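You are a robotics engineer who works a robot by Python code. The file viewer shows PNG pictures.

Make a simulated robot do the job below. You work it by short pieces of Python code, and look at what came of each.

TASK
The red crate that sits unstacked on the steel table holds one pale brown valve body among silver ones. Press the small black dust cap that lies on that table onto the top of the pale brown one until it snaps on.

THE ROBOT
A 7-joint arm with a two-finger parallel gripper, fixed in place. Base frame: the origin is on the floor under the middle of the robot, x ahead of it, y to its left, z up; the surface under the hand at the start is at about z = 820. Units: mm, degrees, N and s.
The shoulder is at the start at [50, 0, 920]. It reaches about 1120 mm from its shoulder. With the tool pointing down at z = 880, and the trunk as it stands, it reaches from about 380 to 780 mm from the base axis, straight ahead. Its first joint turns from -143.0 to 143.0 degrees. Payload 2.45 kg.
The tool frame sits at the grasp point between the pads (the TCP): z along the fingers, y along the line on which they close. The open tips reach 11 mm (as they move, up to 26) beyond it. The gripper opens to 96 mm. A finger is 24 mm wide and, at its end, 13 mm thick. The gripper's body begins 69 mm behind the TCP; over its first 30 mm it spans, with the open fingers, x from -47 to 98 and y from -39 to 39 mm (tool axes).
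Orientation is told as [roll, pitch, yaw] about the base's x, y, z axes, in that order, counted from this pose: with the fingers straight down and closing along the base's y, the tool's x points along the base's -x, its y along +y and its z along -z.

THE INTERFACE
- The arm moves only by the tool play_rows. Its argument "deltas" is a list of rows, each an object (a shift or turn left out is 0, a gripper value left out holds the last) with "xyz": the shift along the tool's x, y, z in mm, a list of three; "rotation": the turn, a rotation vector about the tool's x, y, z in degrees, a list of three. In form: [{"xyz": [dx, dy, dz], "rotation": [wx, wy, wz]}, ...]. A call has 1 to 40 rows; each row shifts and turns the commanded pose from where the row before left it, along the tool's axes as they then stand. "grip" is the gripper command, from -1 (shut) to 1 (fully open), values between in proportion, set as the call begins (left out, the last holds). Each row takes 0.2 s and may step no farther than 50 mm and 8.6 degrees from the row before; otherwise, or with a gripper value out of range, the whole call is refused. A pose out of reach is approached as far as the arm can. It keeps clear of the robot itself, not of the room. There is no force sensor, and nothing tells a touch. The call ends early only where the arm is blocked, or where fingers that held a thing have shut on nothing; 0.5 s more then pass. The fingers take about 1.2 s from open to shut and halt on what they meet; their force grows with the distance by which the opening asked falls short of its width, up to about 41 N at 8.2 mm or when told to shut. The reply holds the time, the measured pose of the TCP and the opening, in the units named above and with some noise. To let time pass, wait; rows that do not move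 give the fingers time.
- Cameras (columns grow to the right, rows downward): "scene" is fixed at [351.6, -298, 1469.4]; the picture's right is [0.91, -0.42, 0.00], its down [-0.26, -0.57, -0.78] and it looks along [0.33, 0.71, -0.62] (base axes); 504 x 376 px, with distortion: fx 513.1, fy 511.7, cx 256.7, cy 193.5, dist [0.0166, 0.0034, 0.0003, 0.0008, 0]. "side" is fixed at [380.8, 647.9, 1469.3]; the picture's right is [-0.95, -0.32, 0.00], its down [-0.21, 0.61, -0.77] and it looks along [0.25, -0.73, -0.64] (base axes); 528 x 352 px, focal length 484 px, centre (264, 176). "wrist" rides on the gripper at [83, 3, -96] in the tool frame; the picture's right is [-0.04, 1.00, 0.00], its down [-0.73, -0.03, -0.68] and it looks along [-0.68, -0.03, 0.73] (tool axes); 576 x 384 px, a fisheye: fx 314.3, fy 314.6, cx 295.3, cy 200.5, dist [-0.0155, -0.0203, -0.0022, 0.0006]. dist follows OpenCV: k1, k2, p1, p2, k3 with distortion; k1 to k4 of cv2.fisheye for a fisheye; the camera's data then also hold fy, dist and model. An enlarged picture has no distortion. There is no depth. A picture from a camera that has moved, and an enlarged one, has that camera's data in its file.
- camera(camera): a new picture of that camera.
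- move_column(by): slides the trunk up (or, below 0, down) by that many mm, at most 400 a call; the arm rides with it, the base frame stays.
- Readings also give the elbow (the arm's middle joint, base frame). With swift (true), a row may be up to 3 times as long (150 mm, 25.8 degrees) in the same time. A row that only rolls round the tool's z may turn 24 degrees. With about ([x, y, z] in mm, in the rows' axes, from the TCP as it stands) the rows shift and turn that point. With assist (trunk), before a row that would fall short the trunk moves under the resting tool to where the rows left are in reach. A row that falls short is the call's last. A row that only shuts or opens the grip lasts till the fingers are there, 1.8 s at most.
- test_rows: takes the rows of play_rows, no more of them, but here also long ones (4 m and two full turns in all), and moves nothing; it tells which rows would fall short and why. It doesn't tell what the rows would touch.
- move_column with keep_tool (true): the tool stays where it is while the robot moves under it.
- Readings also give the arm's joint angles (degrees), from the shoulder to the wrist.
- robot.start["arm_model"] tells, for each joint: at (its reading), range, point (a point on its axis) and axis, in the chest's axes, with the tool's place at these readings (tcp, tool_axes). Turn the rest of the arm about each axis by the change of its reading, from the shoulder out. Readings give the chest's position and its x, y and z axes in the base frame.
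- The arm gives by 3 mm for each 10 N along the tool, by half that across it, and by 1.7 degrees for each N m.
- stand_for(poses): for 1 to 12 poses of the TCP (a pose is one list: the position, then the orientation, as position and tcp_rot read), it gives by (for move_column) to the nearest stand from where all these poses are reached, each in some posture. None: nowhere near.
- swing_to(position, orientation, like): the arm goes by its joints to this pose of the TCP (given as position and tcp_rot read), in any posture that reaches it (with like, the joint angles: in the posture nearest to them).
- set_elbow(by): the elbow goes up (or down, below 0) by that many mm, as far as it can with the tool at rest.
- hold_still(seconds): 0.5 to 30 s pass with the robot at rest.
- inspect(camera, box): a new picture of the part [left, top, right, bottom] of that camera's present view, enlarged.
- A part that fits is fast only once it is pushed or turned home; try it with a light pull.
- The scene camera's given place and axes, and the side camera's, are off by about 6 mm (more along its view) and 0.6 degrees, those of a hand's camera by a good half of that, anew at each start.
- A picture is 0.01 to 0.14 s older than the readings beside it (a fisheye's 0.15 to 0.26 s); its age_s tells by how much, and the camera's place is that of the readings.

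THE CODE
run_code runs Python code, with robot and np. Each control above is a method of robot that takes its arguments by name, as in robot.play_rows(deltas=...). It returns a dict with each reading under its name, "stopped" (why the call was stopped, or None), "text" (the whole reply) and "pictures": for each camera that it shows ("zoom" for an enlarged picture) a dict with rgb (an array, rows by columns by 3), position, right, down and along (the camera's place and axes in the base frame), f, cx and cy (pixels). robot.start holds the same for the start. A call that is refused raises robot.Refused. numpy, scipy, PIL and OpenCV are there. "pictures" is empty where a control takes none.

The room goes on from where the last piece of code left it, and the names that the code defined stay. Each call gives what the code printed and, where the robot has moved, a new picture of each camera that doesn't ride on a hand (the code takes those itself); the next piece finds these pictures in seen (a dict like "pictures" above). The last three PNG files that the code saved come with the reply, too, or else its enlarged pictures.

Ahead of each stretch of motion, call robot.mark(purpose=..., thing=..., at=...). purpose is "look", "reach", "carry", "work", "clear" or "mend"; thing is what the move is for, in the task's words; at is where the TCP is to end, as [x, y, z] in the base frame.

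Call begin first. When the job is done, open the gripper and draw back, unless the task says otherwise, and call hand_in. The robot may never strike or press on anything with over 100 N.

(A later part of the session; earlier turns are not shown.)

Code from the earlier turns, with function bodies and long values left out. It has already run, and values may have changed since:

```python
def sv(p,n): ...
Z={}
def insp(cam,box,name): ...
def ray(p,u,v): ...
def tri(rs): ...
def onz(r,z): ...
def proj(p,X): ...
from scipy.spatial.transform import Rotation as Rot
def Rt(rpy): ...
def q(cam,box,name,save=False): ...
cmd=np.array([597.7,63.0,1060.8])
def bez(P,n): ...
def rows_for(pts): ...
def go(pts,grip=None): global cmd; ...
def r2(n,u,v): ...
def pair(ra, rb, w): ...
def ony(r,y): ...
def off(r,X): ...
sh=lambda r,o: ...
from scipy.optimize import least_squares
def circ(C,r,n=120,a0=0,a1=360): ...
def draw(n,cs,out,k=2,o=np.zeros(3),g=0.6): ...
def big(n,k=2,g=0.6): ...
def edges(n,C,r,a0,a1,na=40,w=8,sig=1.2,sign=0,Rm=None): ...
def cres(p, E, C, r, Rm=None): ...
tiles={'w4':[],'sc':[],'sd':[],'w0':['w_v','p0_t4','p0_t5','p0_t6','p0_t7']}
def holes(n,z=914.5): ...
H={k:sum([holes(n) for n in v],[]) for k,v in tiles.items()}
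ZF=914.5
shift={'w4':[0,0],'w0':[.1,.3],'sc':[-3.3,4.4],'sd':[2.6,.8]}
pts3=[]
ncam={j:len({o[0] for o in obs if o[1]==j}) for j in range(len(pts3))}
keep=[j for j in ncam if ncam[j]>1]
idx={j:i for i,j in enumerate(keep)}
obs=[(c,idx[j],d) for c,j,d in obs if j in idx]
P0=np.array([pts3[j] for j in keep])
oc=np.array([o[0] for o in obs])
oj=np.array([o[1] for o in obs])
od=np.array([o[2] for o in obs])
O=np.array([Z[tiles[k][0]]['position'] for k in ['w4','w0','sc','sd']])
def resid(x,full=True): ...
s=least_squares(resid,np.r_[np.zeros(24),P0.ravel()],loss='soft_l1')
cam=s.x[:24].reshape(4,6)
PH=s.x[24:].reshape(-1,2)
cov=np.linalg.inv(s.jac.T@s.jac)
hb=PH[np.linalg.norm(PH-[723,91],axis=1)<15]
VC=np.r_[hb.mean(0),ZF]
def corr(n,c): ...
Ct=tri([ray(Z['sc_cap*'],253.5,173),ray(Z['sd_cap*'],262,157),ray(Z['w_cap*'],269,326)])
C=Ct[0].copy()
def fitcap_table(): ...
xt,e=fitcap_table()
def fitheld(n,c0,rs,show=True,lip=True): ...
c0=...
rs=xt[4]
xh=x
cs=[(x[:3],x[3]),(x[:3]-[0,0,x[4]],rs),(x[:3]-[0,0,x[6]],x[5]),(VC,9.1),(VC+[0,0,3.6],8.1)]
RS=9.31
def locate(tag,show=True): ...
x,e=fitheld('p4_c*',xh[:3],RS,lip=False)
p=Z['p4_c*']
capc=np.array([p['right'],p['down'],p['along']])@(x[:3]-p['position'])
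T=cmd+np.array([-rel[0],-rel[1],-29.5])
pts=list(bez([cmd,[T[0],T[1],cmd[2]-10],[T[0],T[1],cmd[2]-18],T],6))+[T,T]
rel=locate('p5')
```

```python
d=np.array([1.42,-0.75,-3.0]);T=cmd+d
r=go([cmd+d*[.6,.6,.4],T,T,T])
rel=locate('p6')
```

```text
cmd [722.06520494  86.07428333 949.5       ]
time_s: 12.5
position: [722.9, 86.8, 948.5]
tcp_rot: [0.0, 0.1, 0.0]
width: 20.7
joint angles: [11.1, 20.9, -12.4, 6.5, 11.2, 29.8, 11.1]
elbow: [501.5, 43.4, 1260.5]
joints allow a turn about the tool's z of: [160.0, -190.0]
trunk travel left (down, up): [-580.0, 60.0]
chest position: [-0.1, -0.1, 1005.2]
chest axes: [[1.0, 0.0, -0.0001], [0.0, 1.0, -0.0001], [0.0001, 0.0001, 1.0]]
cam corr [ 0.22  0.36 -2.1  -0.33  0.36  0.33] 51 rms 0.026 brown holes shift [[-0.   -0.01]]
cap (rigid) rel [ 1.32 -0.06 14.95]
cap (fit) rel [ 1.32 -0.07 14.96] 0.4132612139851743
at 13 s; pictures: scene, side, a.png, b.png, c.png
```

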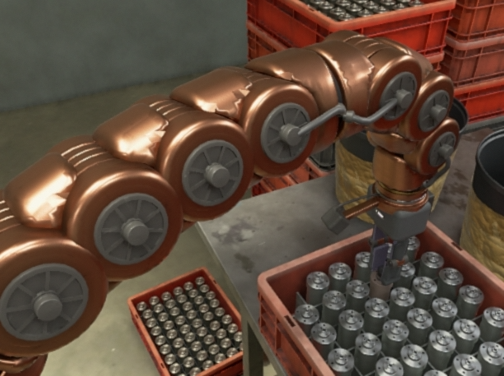

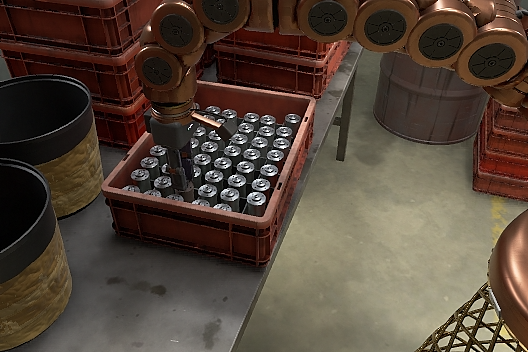

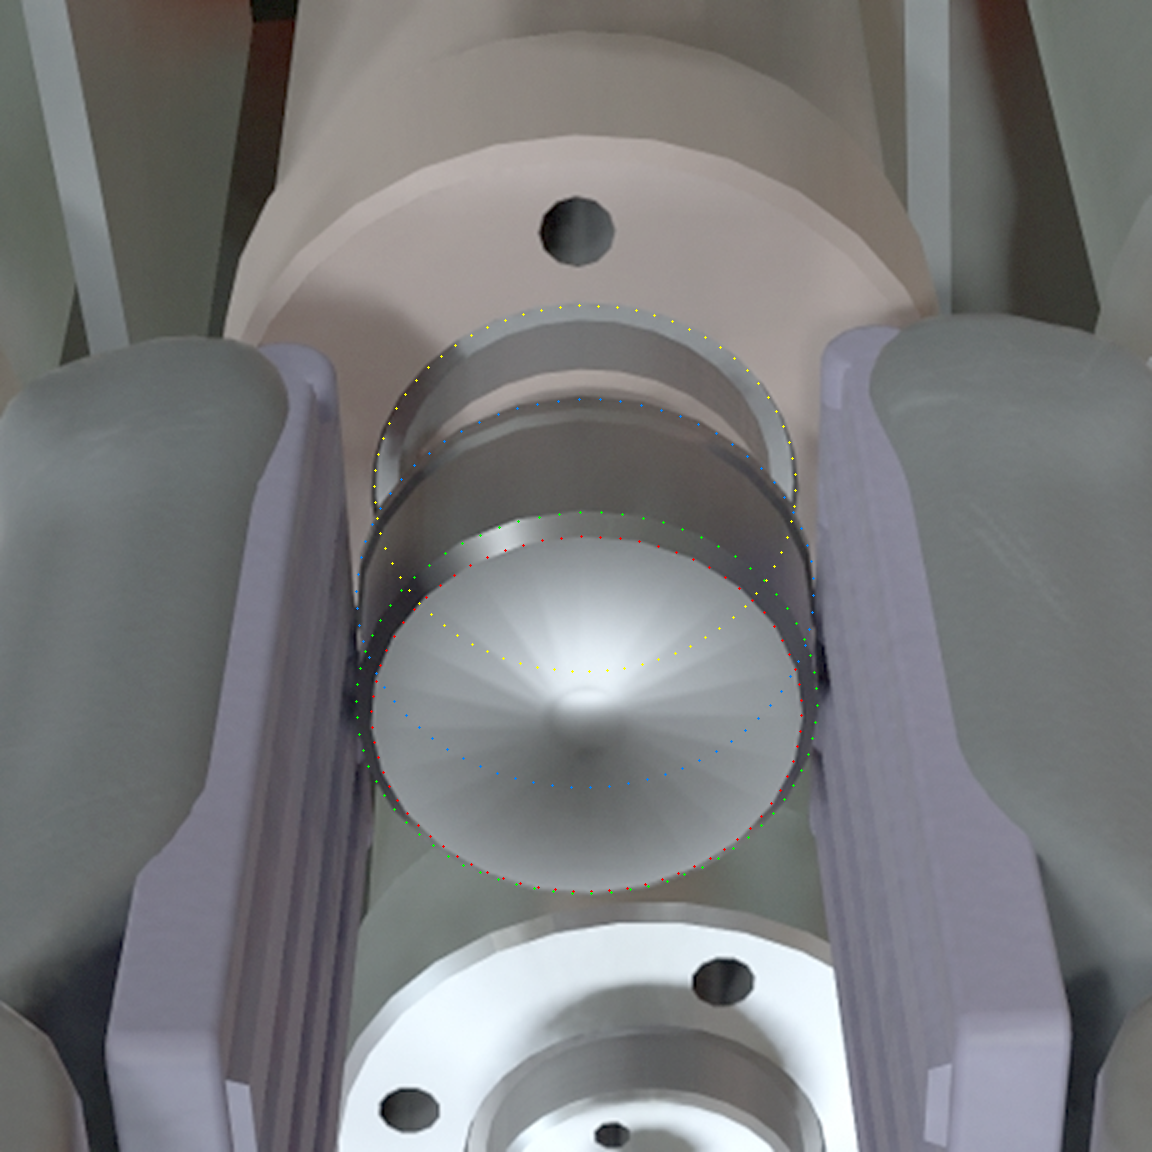

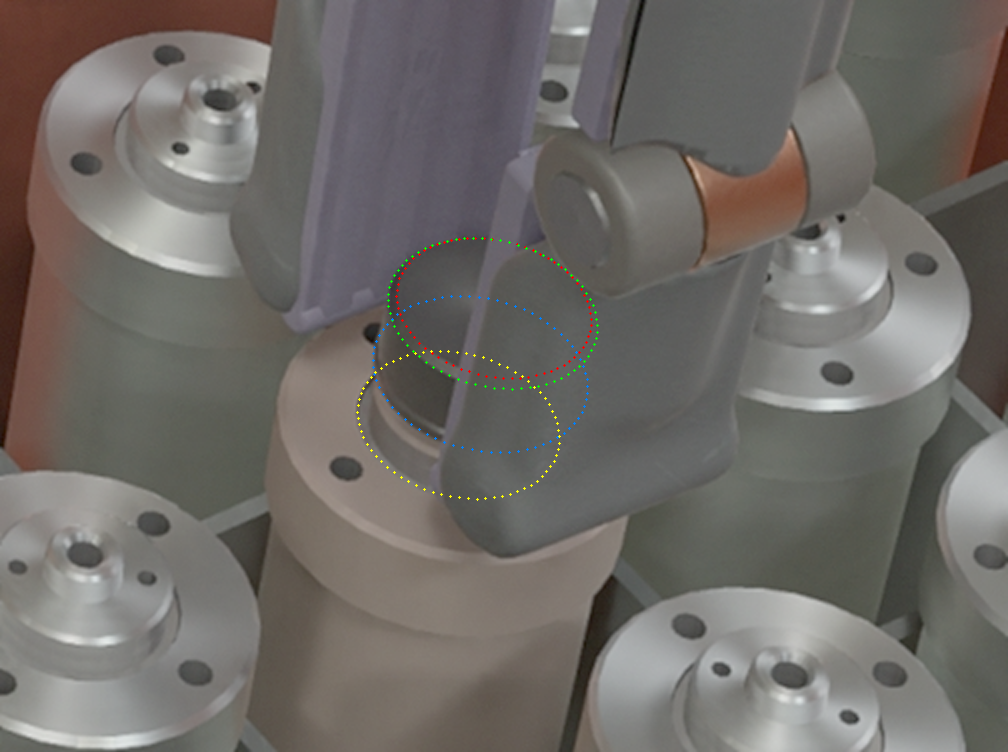

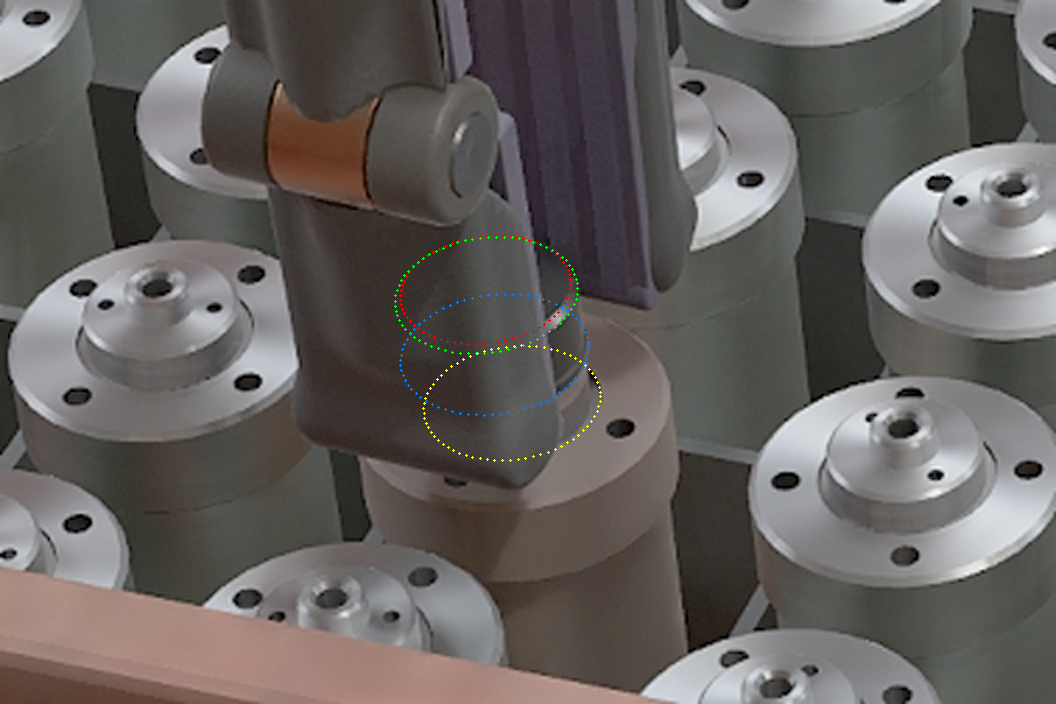

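```python
d=np.array([-0.85,0.0,-1.5]);T=cmd+d
r=go([cmd+d*[.6,.6,.4],T,T,T])
rel=locate('p7')
```

```text
cmd [721.21520494  86.07428333 948.        ]
time_s: 13.4
position: [722.7, 85.9, 947.1]
tcp_rot: [0.0, 0.1, 0.0]
width: 20.7
joint angles: [11.2, 20.8, -12.4, 6.6, 11.2, 29.6, 11.0]
elbow: [501.5, 43.4, 1260.5]
joints allow a turn about the tool's z of: [160.0, -190.0]
trunk travel left (down, up): [-580.0, 60.0]
chest position: [-0.1, -0.1, 1005.2]
chest axes: [[1.0, 0.0, -0.0001], [0.0, 1.0, -0.0001], [0.0001, 0.0001, 1.0]]
cam corr [ 0.09  1.14 -1.02 -0.42  0.46  0.2 ] 50 rms 0.028 brown holes shift [[0. 0.]]
cap (rigid) rel [ 0.84 -0.78 14.06]
cap (fit) rel [ 5.2  -0.86  7.82] 4.802259500775532
at 13 s; pictures: scene, side, a.png, b.png, c.png
```

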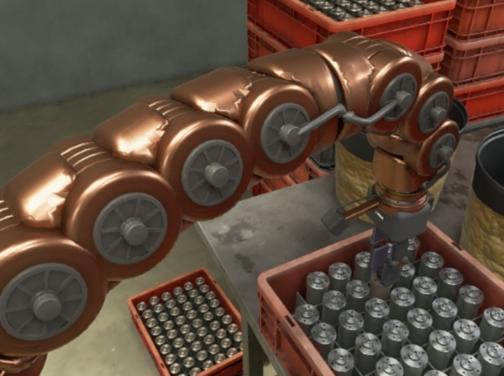

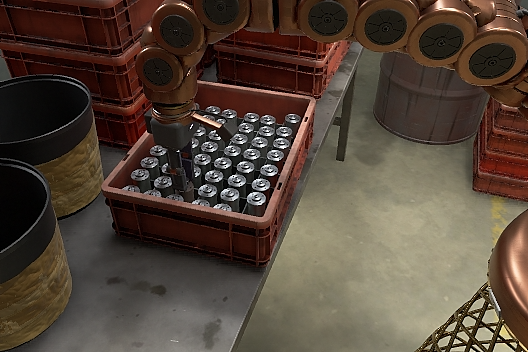

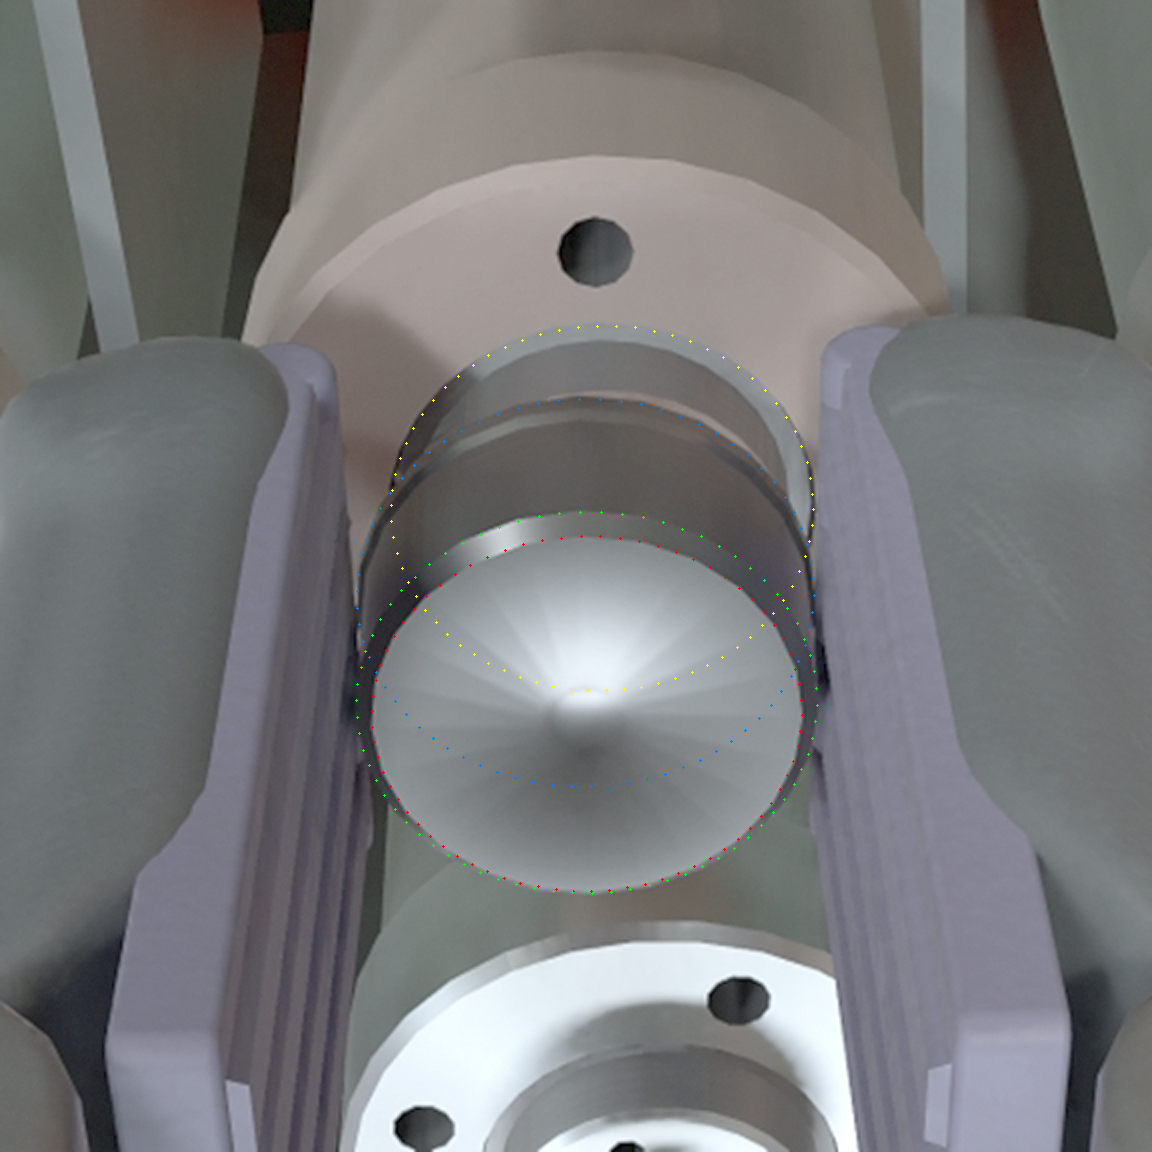

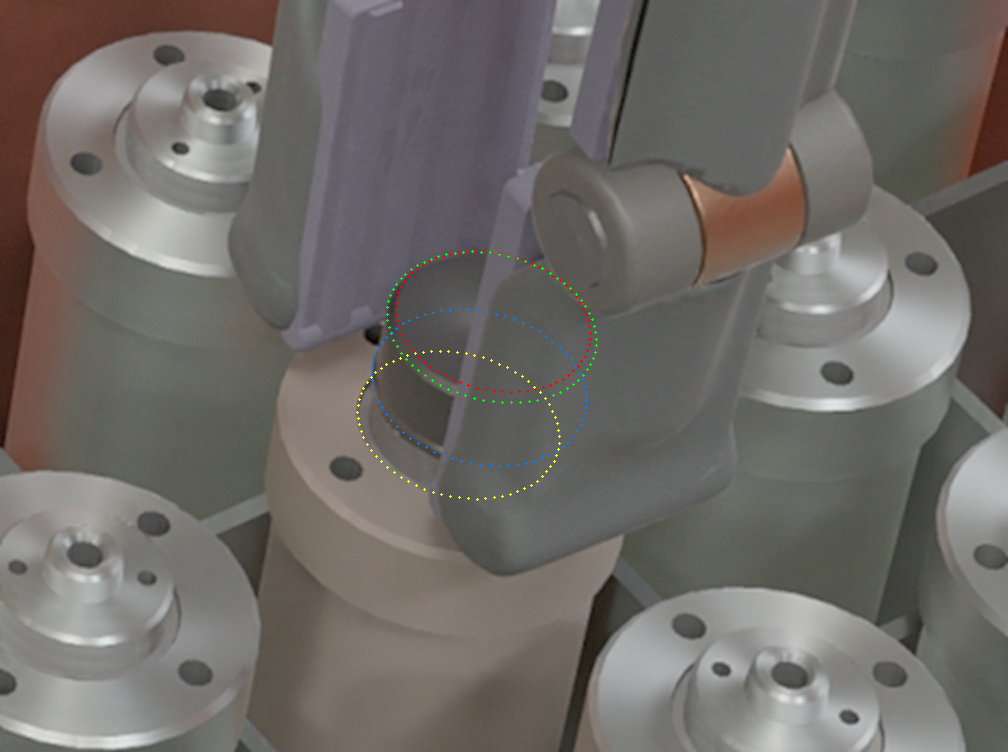

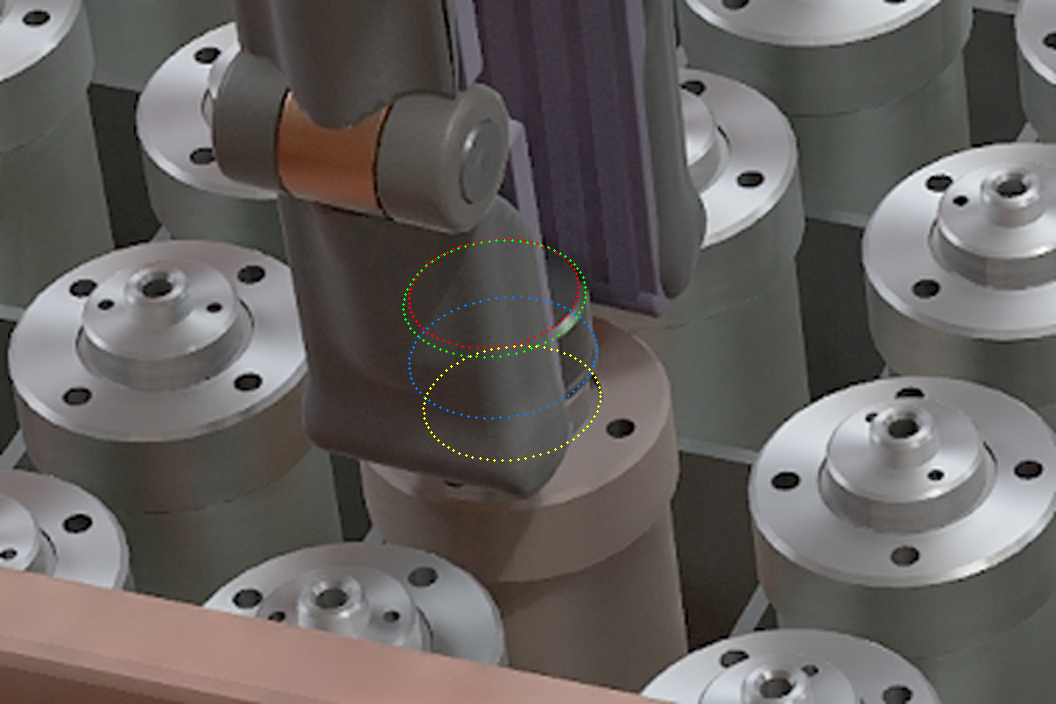

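```python
robot.mark(purpose='work',thing='small black dust cap onto the pale brown valve body',at=[720.6,86.7,941.])
T=np.array([720.55,86.7,945.2])
r=go([[720.65,86.6,947.7],[720.55,86.7,946.8],T,T,T])
rel=locate('p8')
```

```text
cmd [720.55  86.7  945.2 ]
time_s: 14.5
position: [721.5, 87.8, 944.9]
tcp_rot: [0.0, 0.1, 0.0]
width: 20.7
joint angles: [11.1, 20.8, -12.5, 6.8, 11.3, 29.4, 11.1]
elbow: [501.5, 42.2, 1257.8]
joints allow a turn about the tool's z of: [160.0, -190.0]
trunk travel left (down, up): [-580.0, 60.0]
chest position: [-0.1, -0.1, 1005.2]
chest axes: [[1.0, -0.0001, -0.0001], [0.0001, 1.0, -0.0001], [0.0001, 0.0001, 1.0]]
cam corr [-0.67  0.09  0.12 -0.37  0.32  0.08] 48 rms 0.027 brown holes shift [[-0.    0.14]]
cap (rigid) rel [-0.07  0.47 10.47]
cap (fit) rel [-0.07  0.48 10.44] 0.28681473032173116
at 15 s; pictures: scene, side, a.png, b.png, c.png
```

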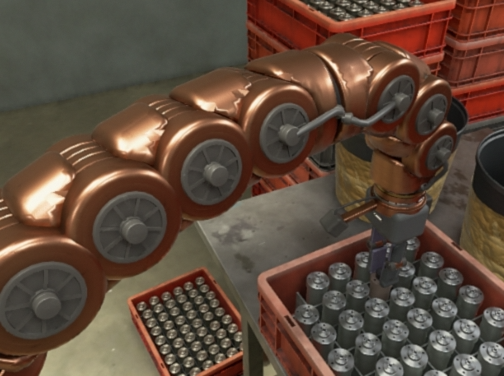

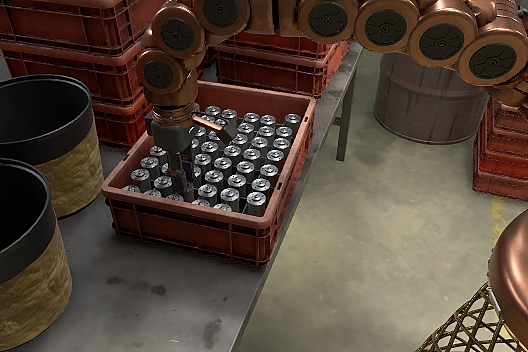

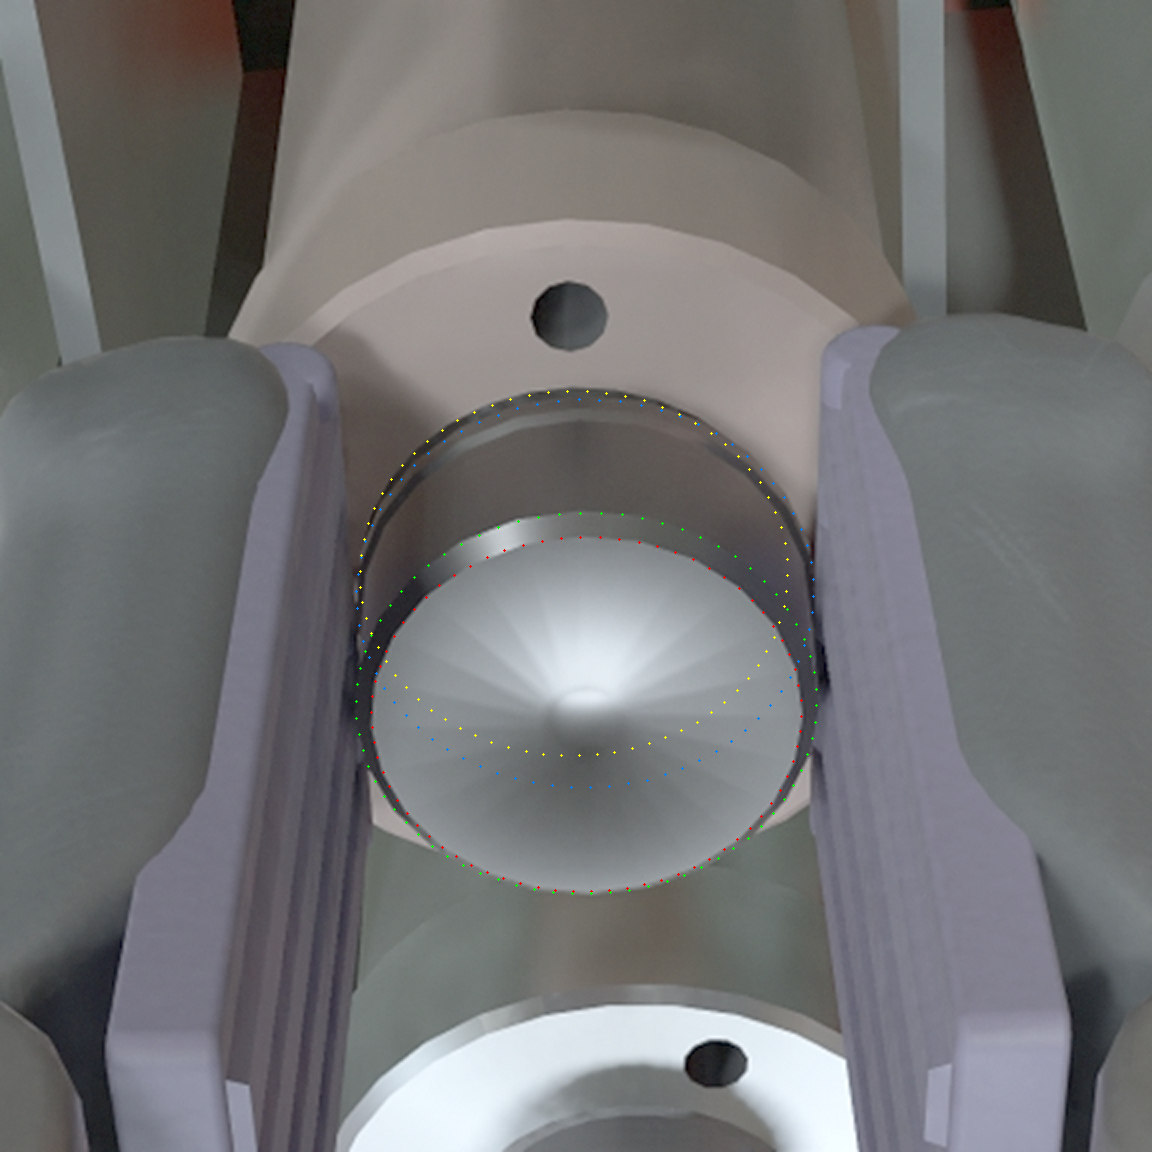

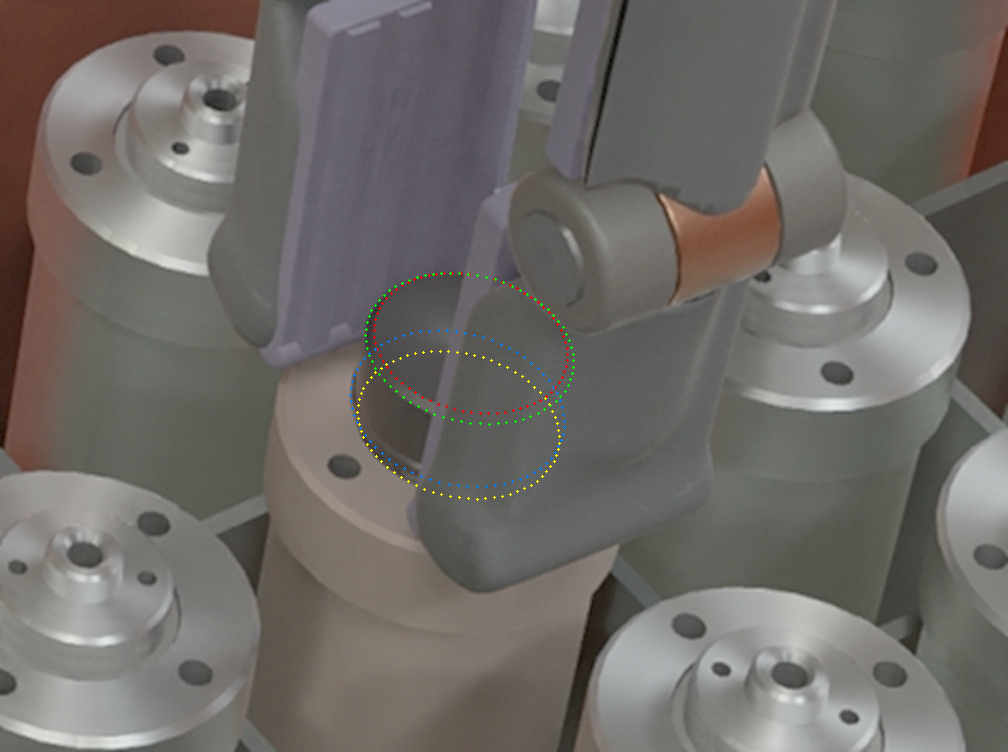

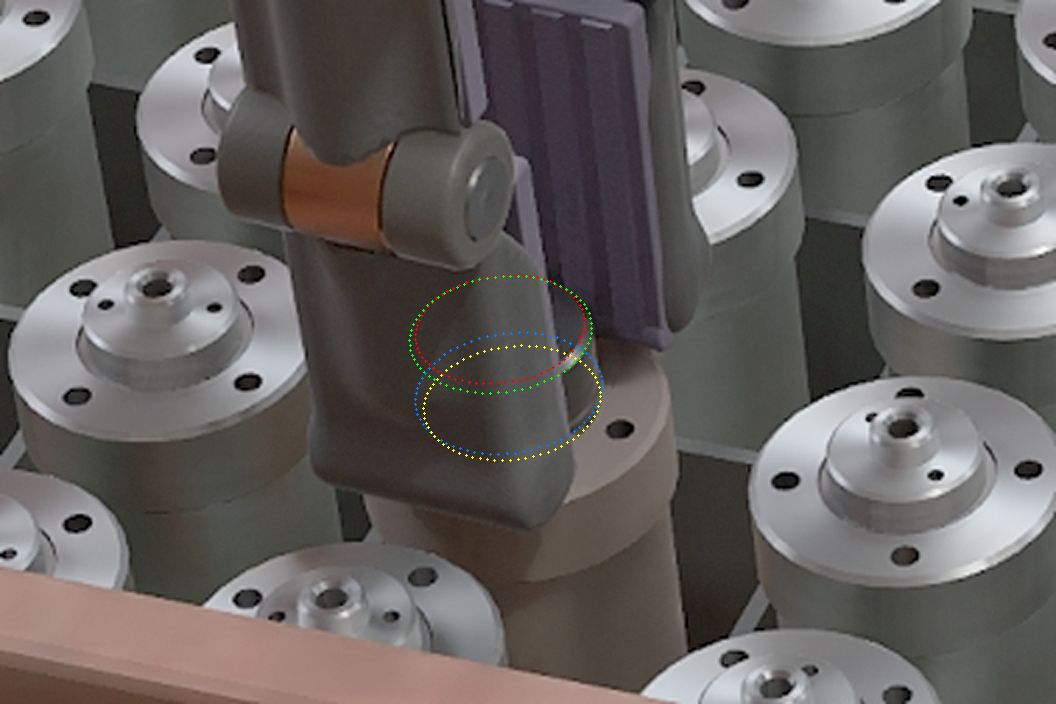

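```python
T=np.array([720.6,86.45,936.2])
r=go([[720.6,86.45,z] for z in [944,942.2,940.4,938.6,937.1,936.2,936.2,936.2]])
rel=locate('p9')
```

```text
cmd [720.6   86.45 936.2 ]
time_s: 16.2
position: [721.9, 87.3, 942.5]
tcp_rot: [0.1, -0.2, 0.0]
width: 20.7
joint angles: [11.1, 20.8, -12.5, 7.0, 11.3, 29.2, 11.0]
elbow: [501.0, 42.6, 1255.6]
joints allow a turn about the tool's z of: [160.0, -190.0]
trunk travel left (down, up): [-580.0, 60.0]
chest position: [-0.5, -0.1, 1005.5]
chest axes: [[1.0, 0.0, 0.0007], [0.0, 1.0, 0.0], [-0.0007, 0.0, 1.0]]
cam corr [-0.26  0.62 -0.93 -0.38  0.34  0.31] 44 rms 0.025 brown holes shift [[0.21 0.08]]
cap (rigid) rel [0.05 0.06 8.69]
cap (fit) rel [0.22 0.05 8.86] 0.27424961337253423
at 16 s; pictures: scene, side, a.png, b.png, c.png
```

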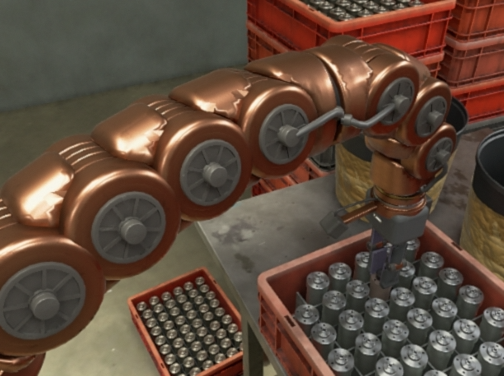

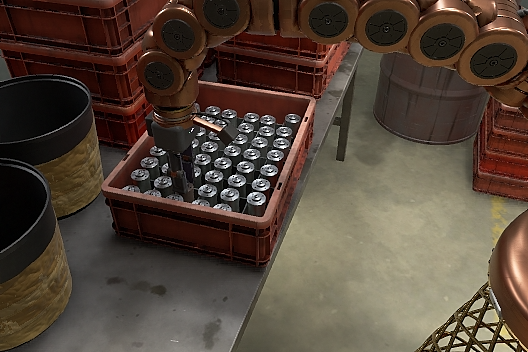

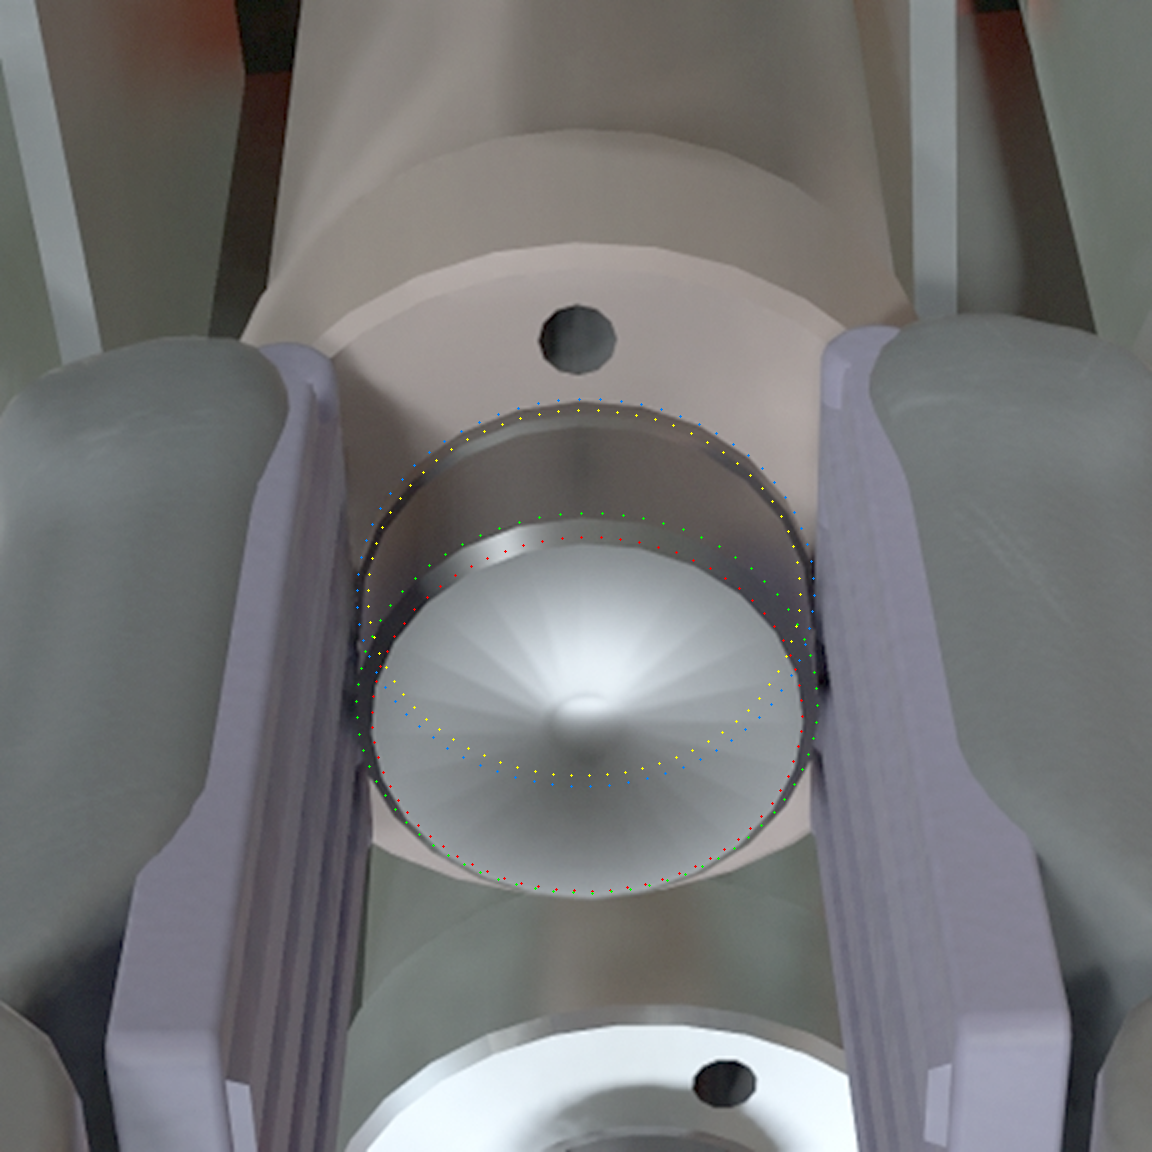

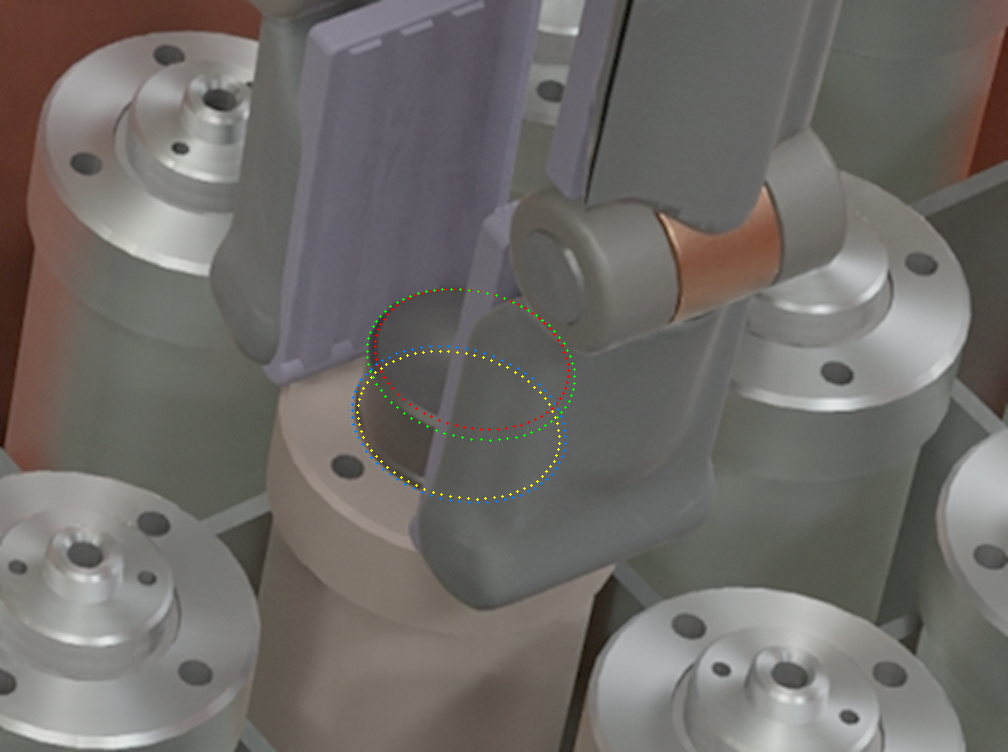

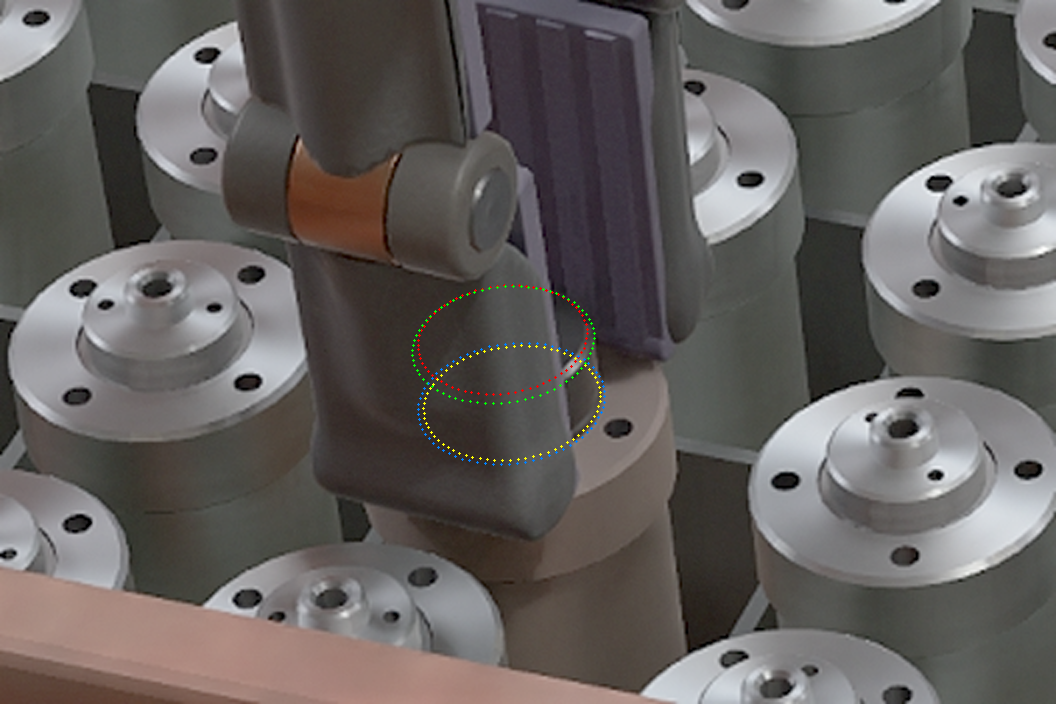

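```python
r=go([[720.6,86.45,z] for z in [934.8,933.4,932.8,932.8]])
rel=locate('p10',show=False)
robot.mark(purpose='work',thing='small black dust cap, light pull to check that it holds',at=[720.6,86.45,947.2])
r=go([[720.6,86.45,z] for z in [935,939,943,945.3,946.7,947.2,947.2,947.2]])
rel=locate('p11')
```

```text
cmd [720.6   86.45 932.8 ]
time_s: 17.1
position: [721.6, 87.4, 942.2]
tcp_rot: [0.2, -0.2, 0.1]
width: 20.7
joint angles: [11.1, 20.8, -12.5, 7.0, 11.3, 29.1, 10.9]
elbow: [501.0, 42.6, 1255.6]
joints allow a turn about the tool's z of: [160.0, -190.0]
trunk travel left (down, up): [-580.0, 60.0]
chest position: [-0.9, -0.2, 1005.5]
chest axes: [[1.0, 0.0, 0.0011], [0.0, 1.0, 0.0001], [-0.0011, -0.0001, 1.0]]
cam corr [-0.49  0.69 -1.04 -0.34  0.22  0.29] 44 rms 0.025 brown holes shift [[0.09 0.22]]
cap (rigid) rel [-0.18  0.22  8.49]
cap (fit) rel [-0.12  0.23  9.06] 0.3476945773877476
cmd [720.6   86.45 947.2 ]
time_s: 18.9
position: [720.8, 87.8, 945.8]
tcp_rot: [0.0, 0.1, 0.0]
width: 20.7
joint angles: [10.9, 20.6, -12.4, 7.0, 11.5, 29.3, 10.9]
elbow: [497.6, 46.3, 1261.4]
joints allow a turn about the tool's z of: [160.0, -190.0]
trunk travel left (down, up): [-580.0, 60.0]
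chest position: [0.1, 0.4, 1004.3]
chest axes: [[1.0, 0.0, -0.0002], [0.0, 1.0, -0.0001], [0.0002, 0.0001, 1.0]]
cam corr [ 0.56  1.13 -1.36 -0.42  0.41  0.18] 47 rms 0.026 brown holes shift [[0.88 1.06]]
cap (rigid) rel [-1.16  1.11 11.67]
cap (fit) rel [-0.97  1.1  12.28] 0.3200898683054976
at 19 s; pictures: scene, side, a.png, b.png, c.png
```

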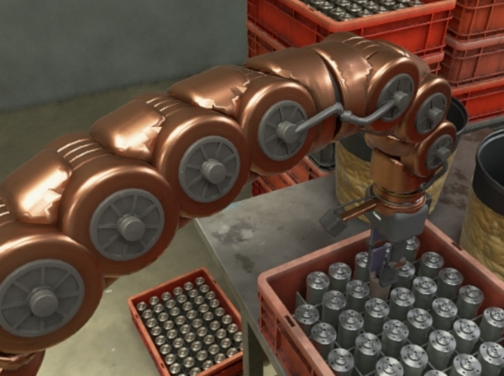

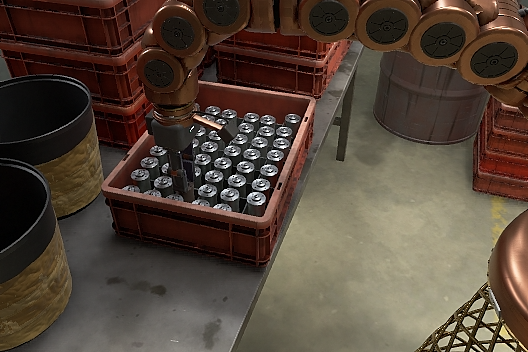

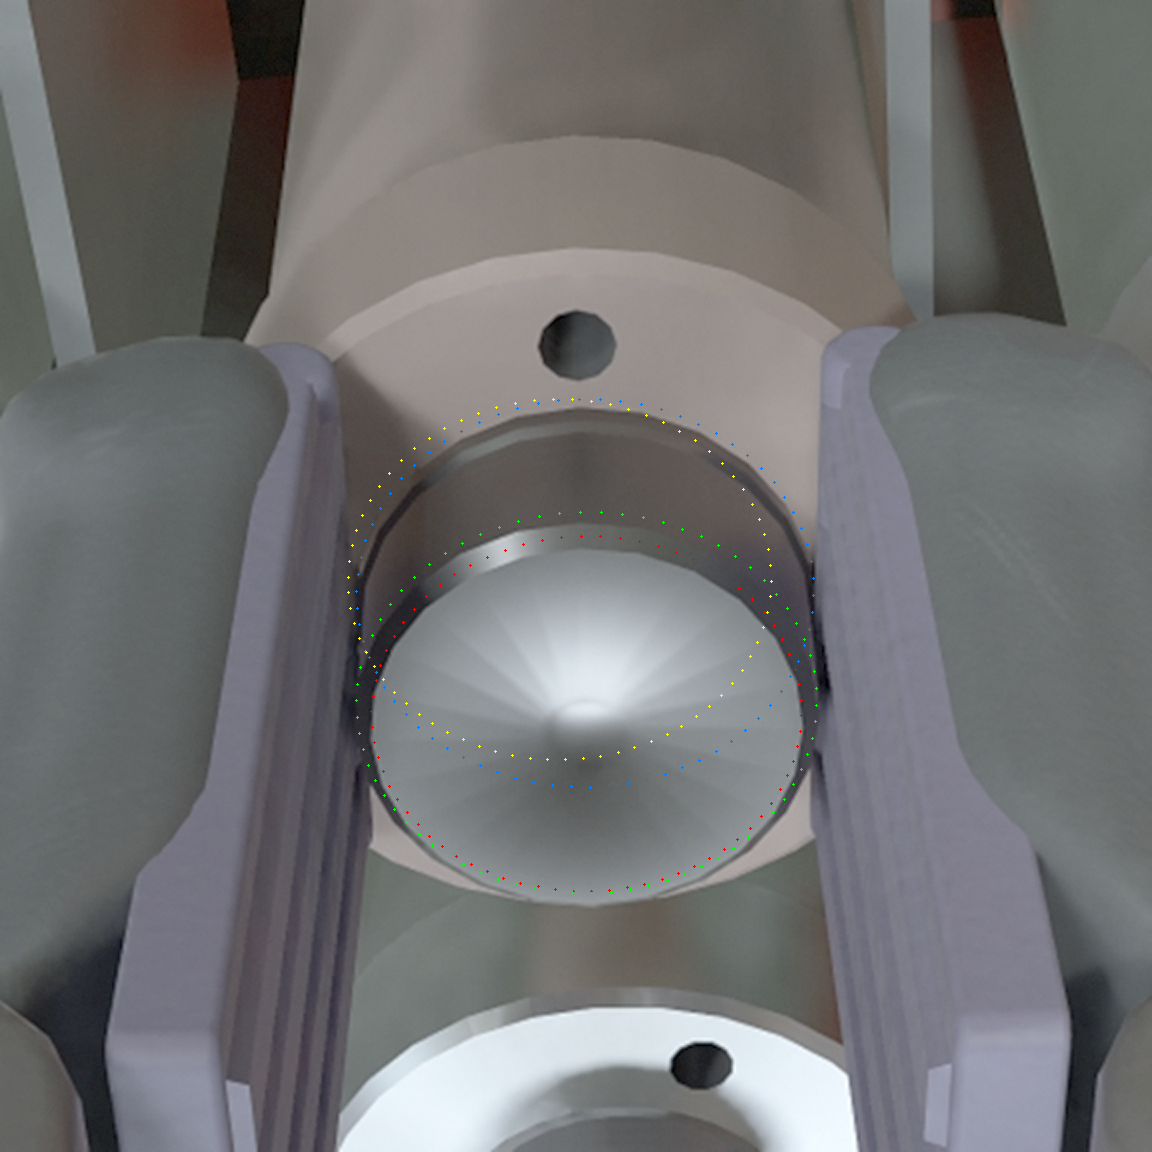

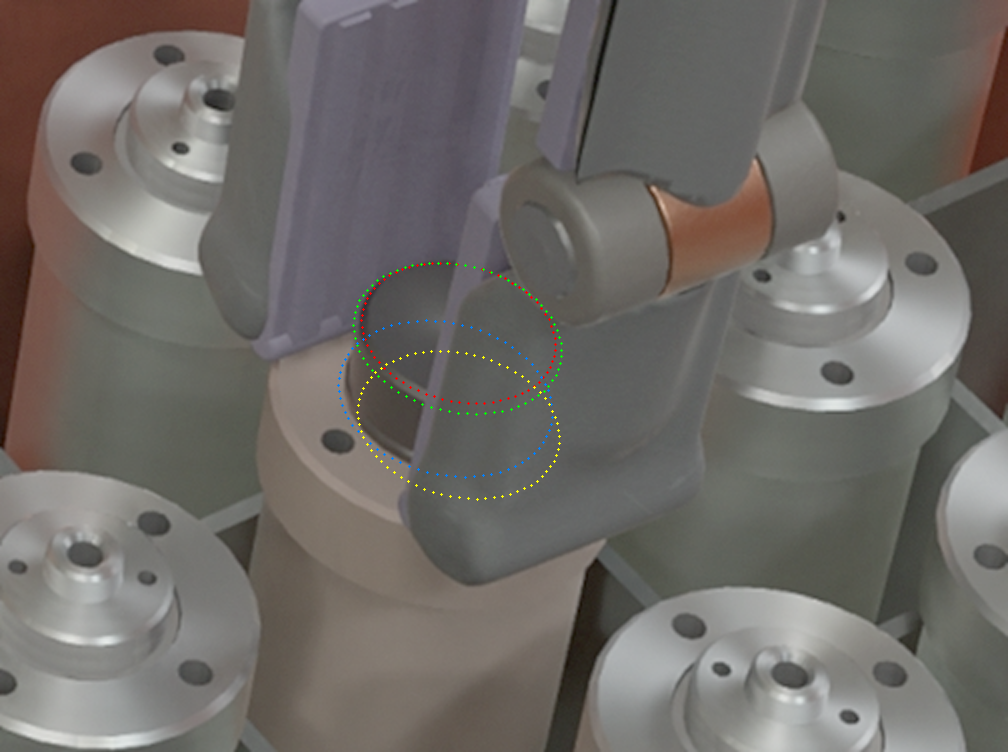

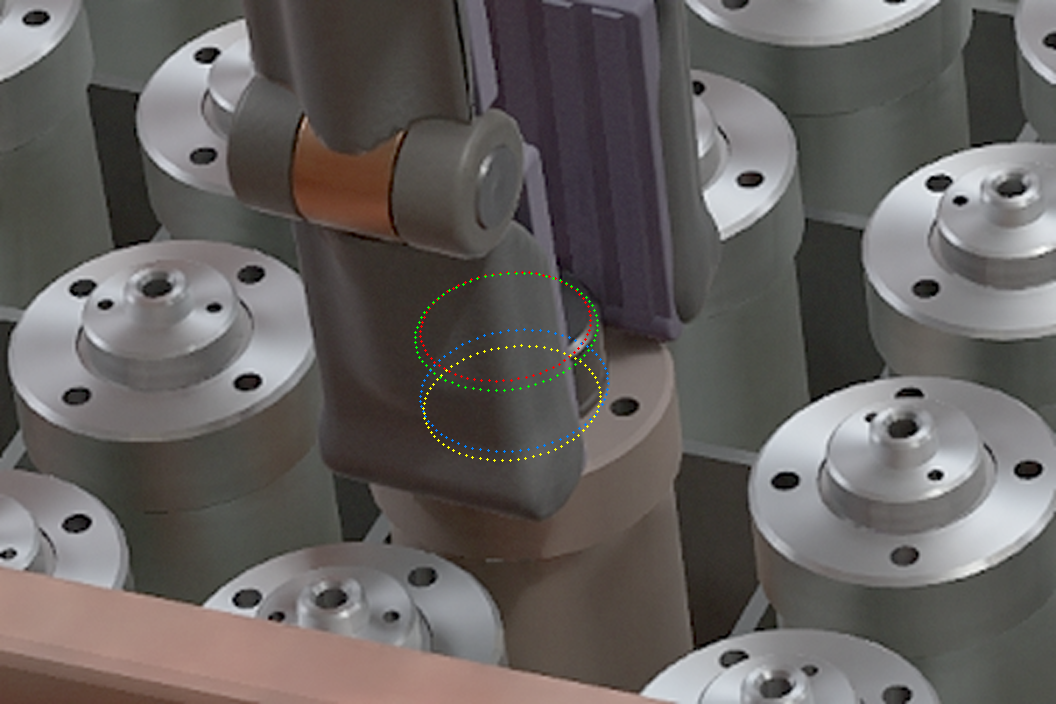

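```python
robot.mark(purpose='work',thing='pale brown valve body with its cap, set back after the pull',at=[720.9,86.2,941.])
r=go([[720.9,86.2,z] for z in [945.6,943.4,941.6,941.0]])
robot.mark(purpose='clear',thing='small black dust cap',at=[720.9,86.2,1040.])
r=go([cmd],grip=-0.2)
T=np.array([720.9,86.2,1040.])
r=go(list(bez([cmd,T],8))+[T],grip=1)
r=robot.camera(camera='wrist'); sv(r['pictures']['wrist'],'w.png')
q('scene',[352,256,412,301],'e_sc');q('side',[154,170,214,210],'e_sd');q('wrist',[245,20,341,116],'e_w')
corr('e_sc',cam[2]);corr('e_sd',cam[3])
for n in ['e_sc','e_sd','e_w']: big(n,2,0.8)
```

```text
cmd [720.9  86.2 941. ]
time_s: 19.8
position: [720.5, 87.4, 941.7]
tcp_rot: [0.0, 0.0, 0.0]
width: 20.7
joint angles: [10.9, 20.7, -12.4, 7.0, 11.3, 29.2, 10.9]
elbow: [503.0, 45.4, 1258.0]
joints allow a turn about the tool's z of: [160.0, -190.0]
trunk travel left (down, up): [-580.0, 60.0]
chest position: [-0.2, 0.5, 1004.4]
chest axes: [[1.0, 0.0001, 0.0001], [-0.0001, 1.0, -0.0002], [-0.0001, 0.0002, 1.0]]
cmd [720.9  86.2 941. ]
time_s: 20.6
position: [721.9, 86.7, 942.5]
tcp_rot: [0.1, 0.0, 0.0]
width: 38.0
joint angles: [10.9, 20.7, -12.4, 7.1, 11.4, 29.1, 10.9]
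elbow: [503.0, 45.4, 1258.0]
joints allow a turn about the tool's z of: [160.0, -190.0]
trunk travel left (down, up): [-580.0, 60.0]
chest position: [-0.1, 0.3, 1004.3]
chest axes: [[1.0, -0.0002, 0.0], [0.0002, 1.0, 0.0], [0.0, 0.0, 1.0]]
cmd [ 720.9   86.2 1040. ]
time_s: 22.9
position: [721.0, 85.0, 1038.9]
tcp_rot: [0.1, 0.0, 0.0]
width: 95.9
joint angles: [7.1, 20.5, -8.9, 2.8, 8.8, 35.3, 11.2]
elbow: [492.8, 40.9, 1295.3]
joints allow a turn about the tool's z of: [170.0, -190.0]
trunk travel left (down, up): [-580.0, 60.0]
chest position: [-0.6, 0.2, 1003.8]
chest axes: [[1.0, -0.0002, -0.0001], [0.0002, 1.0, 0.0], [0.0001, 0.0, 1.0]]
at 23 s; pictures: scene, side, e_sc.png, e_sd.png, e_w.png
```

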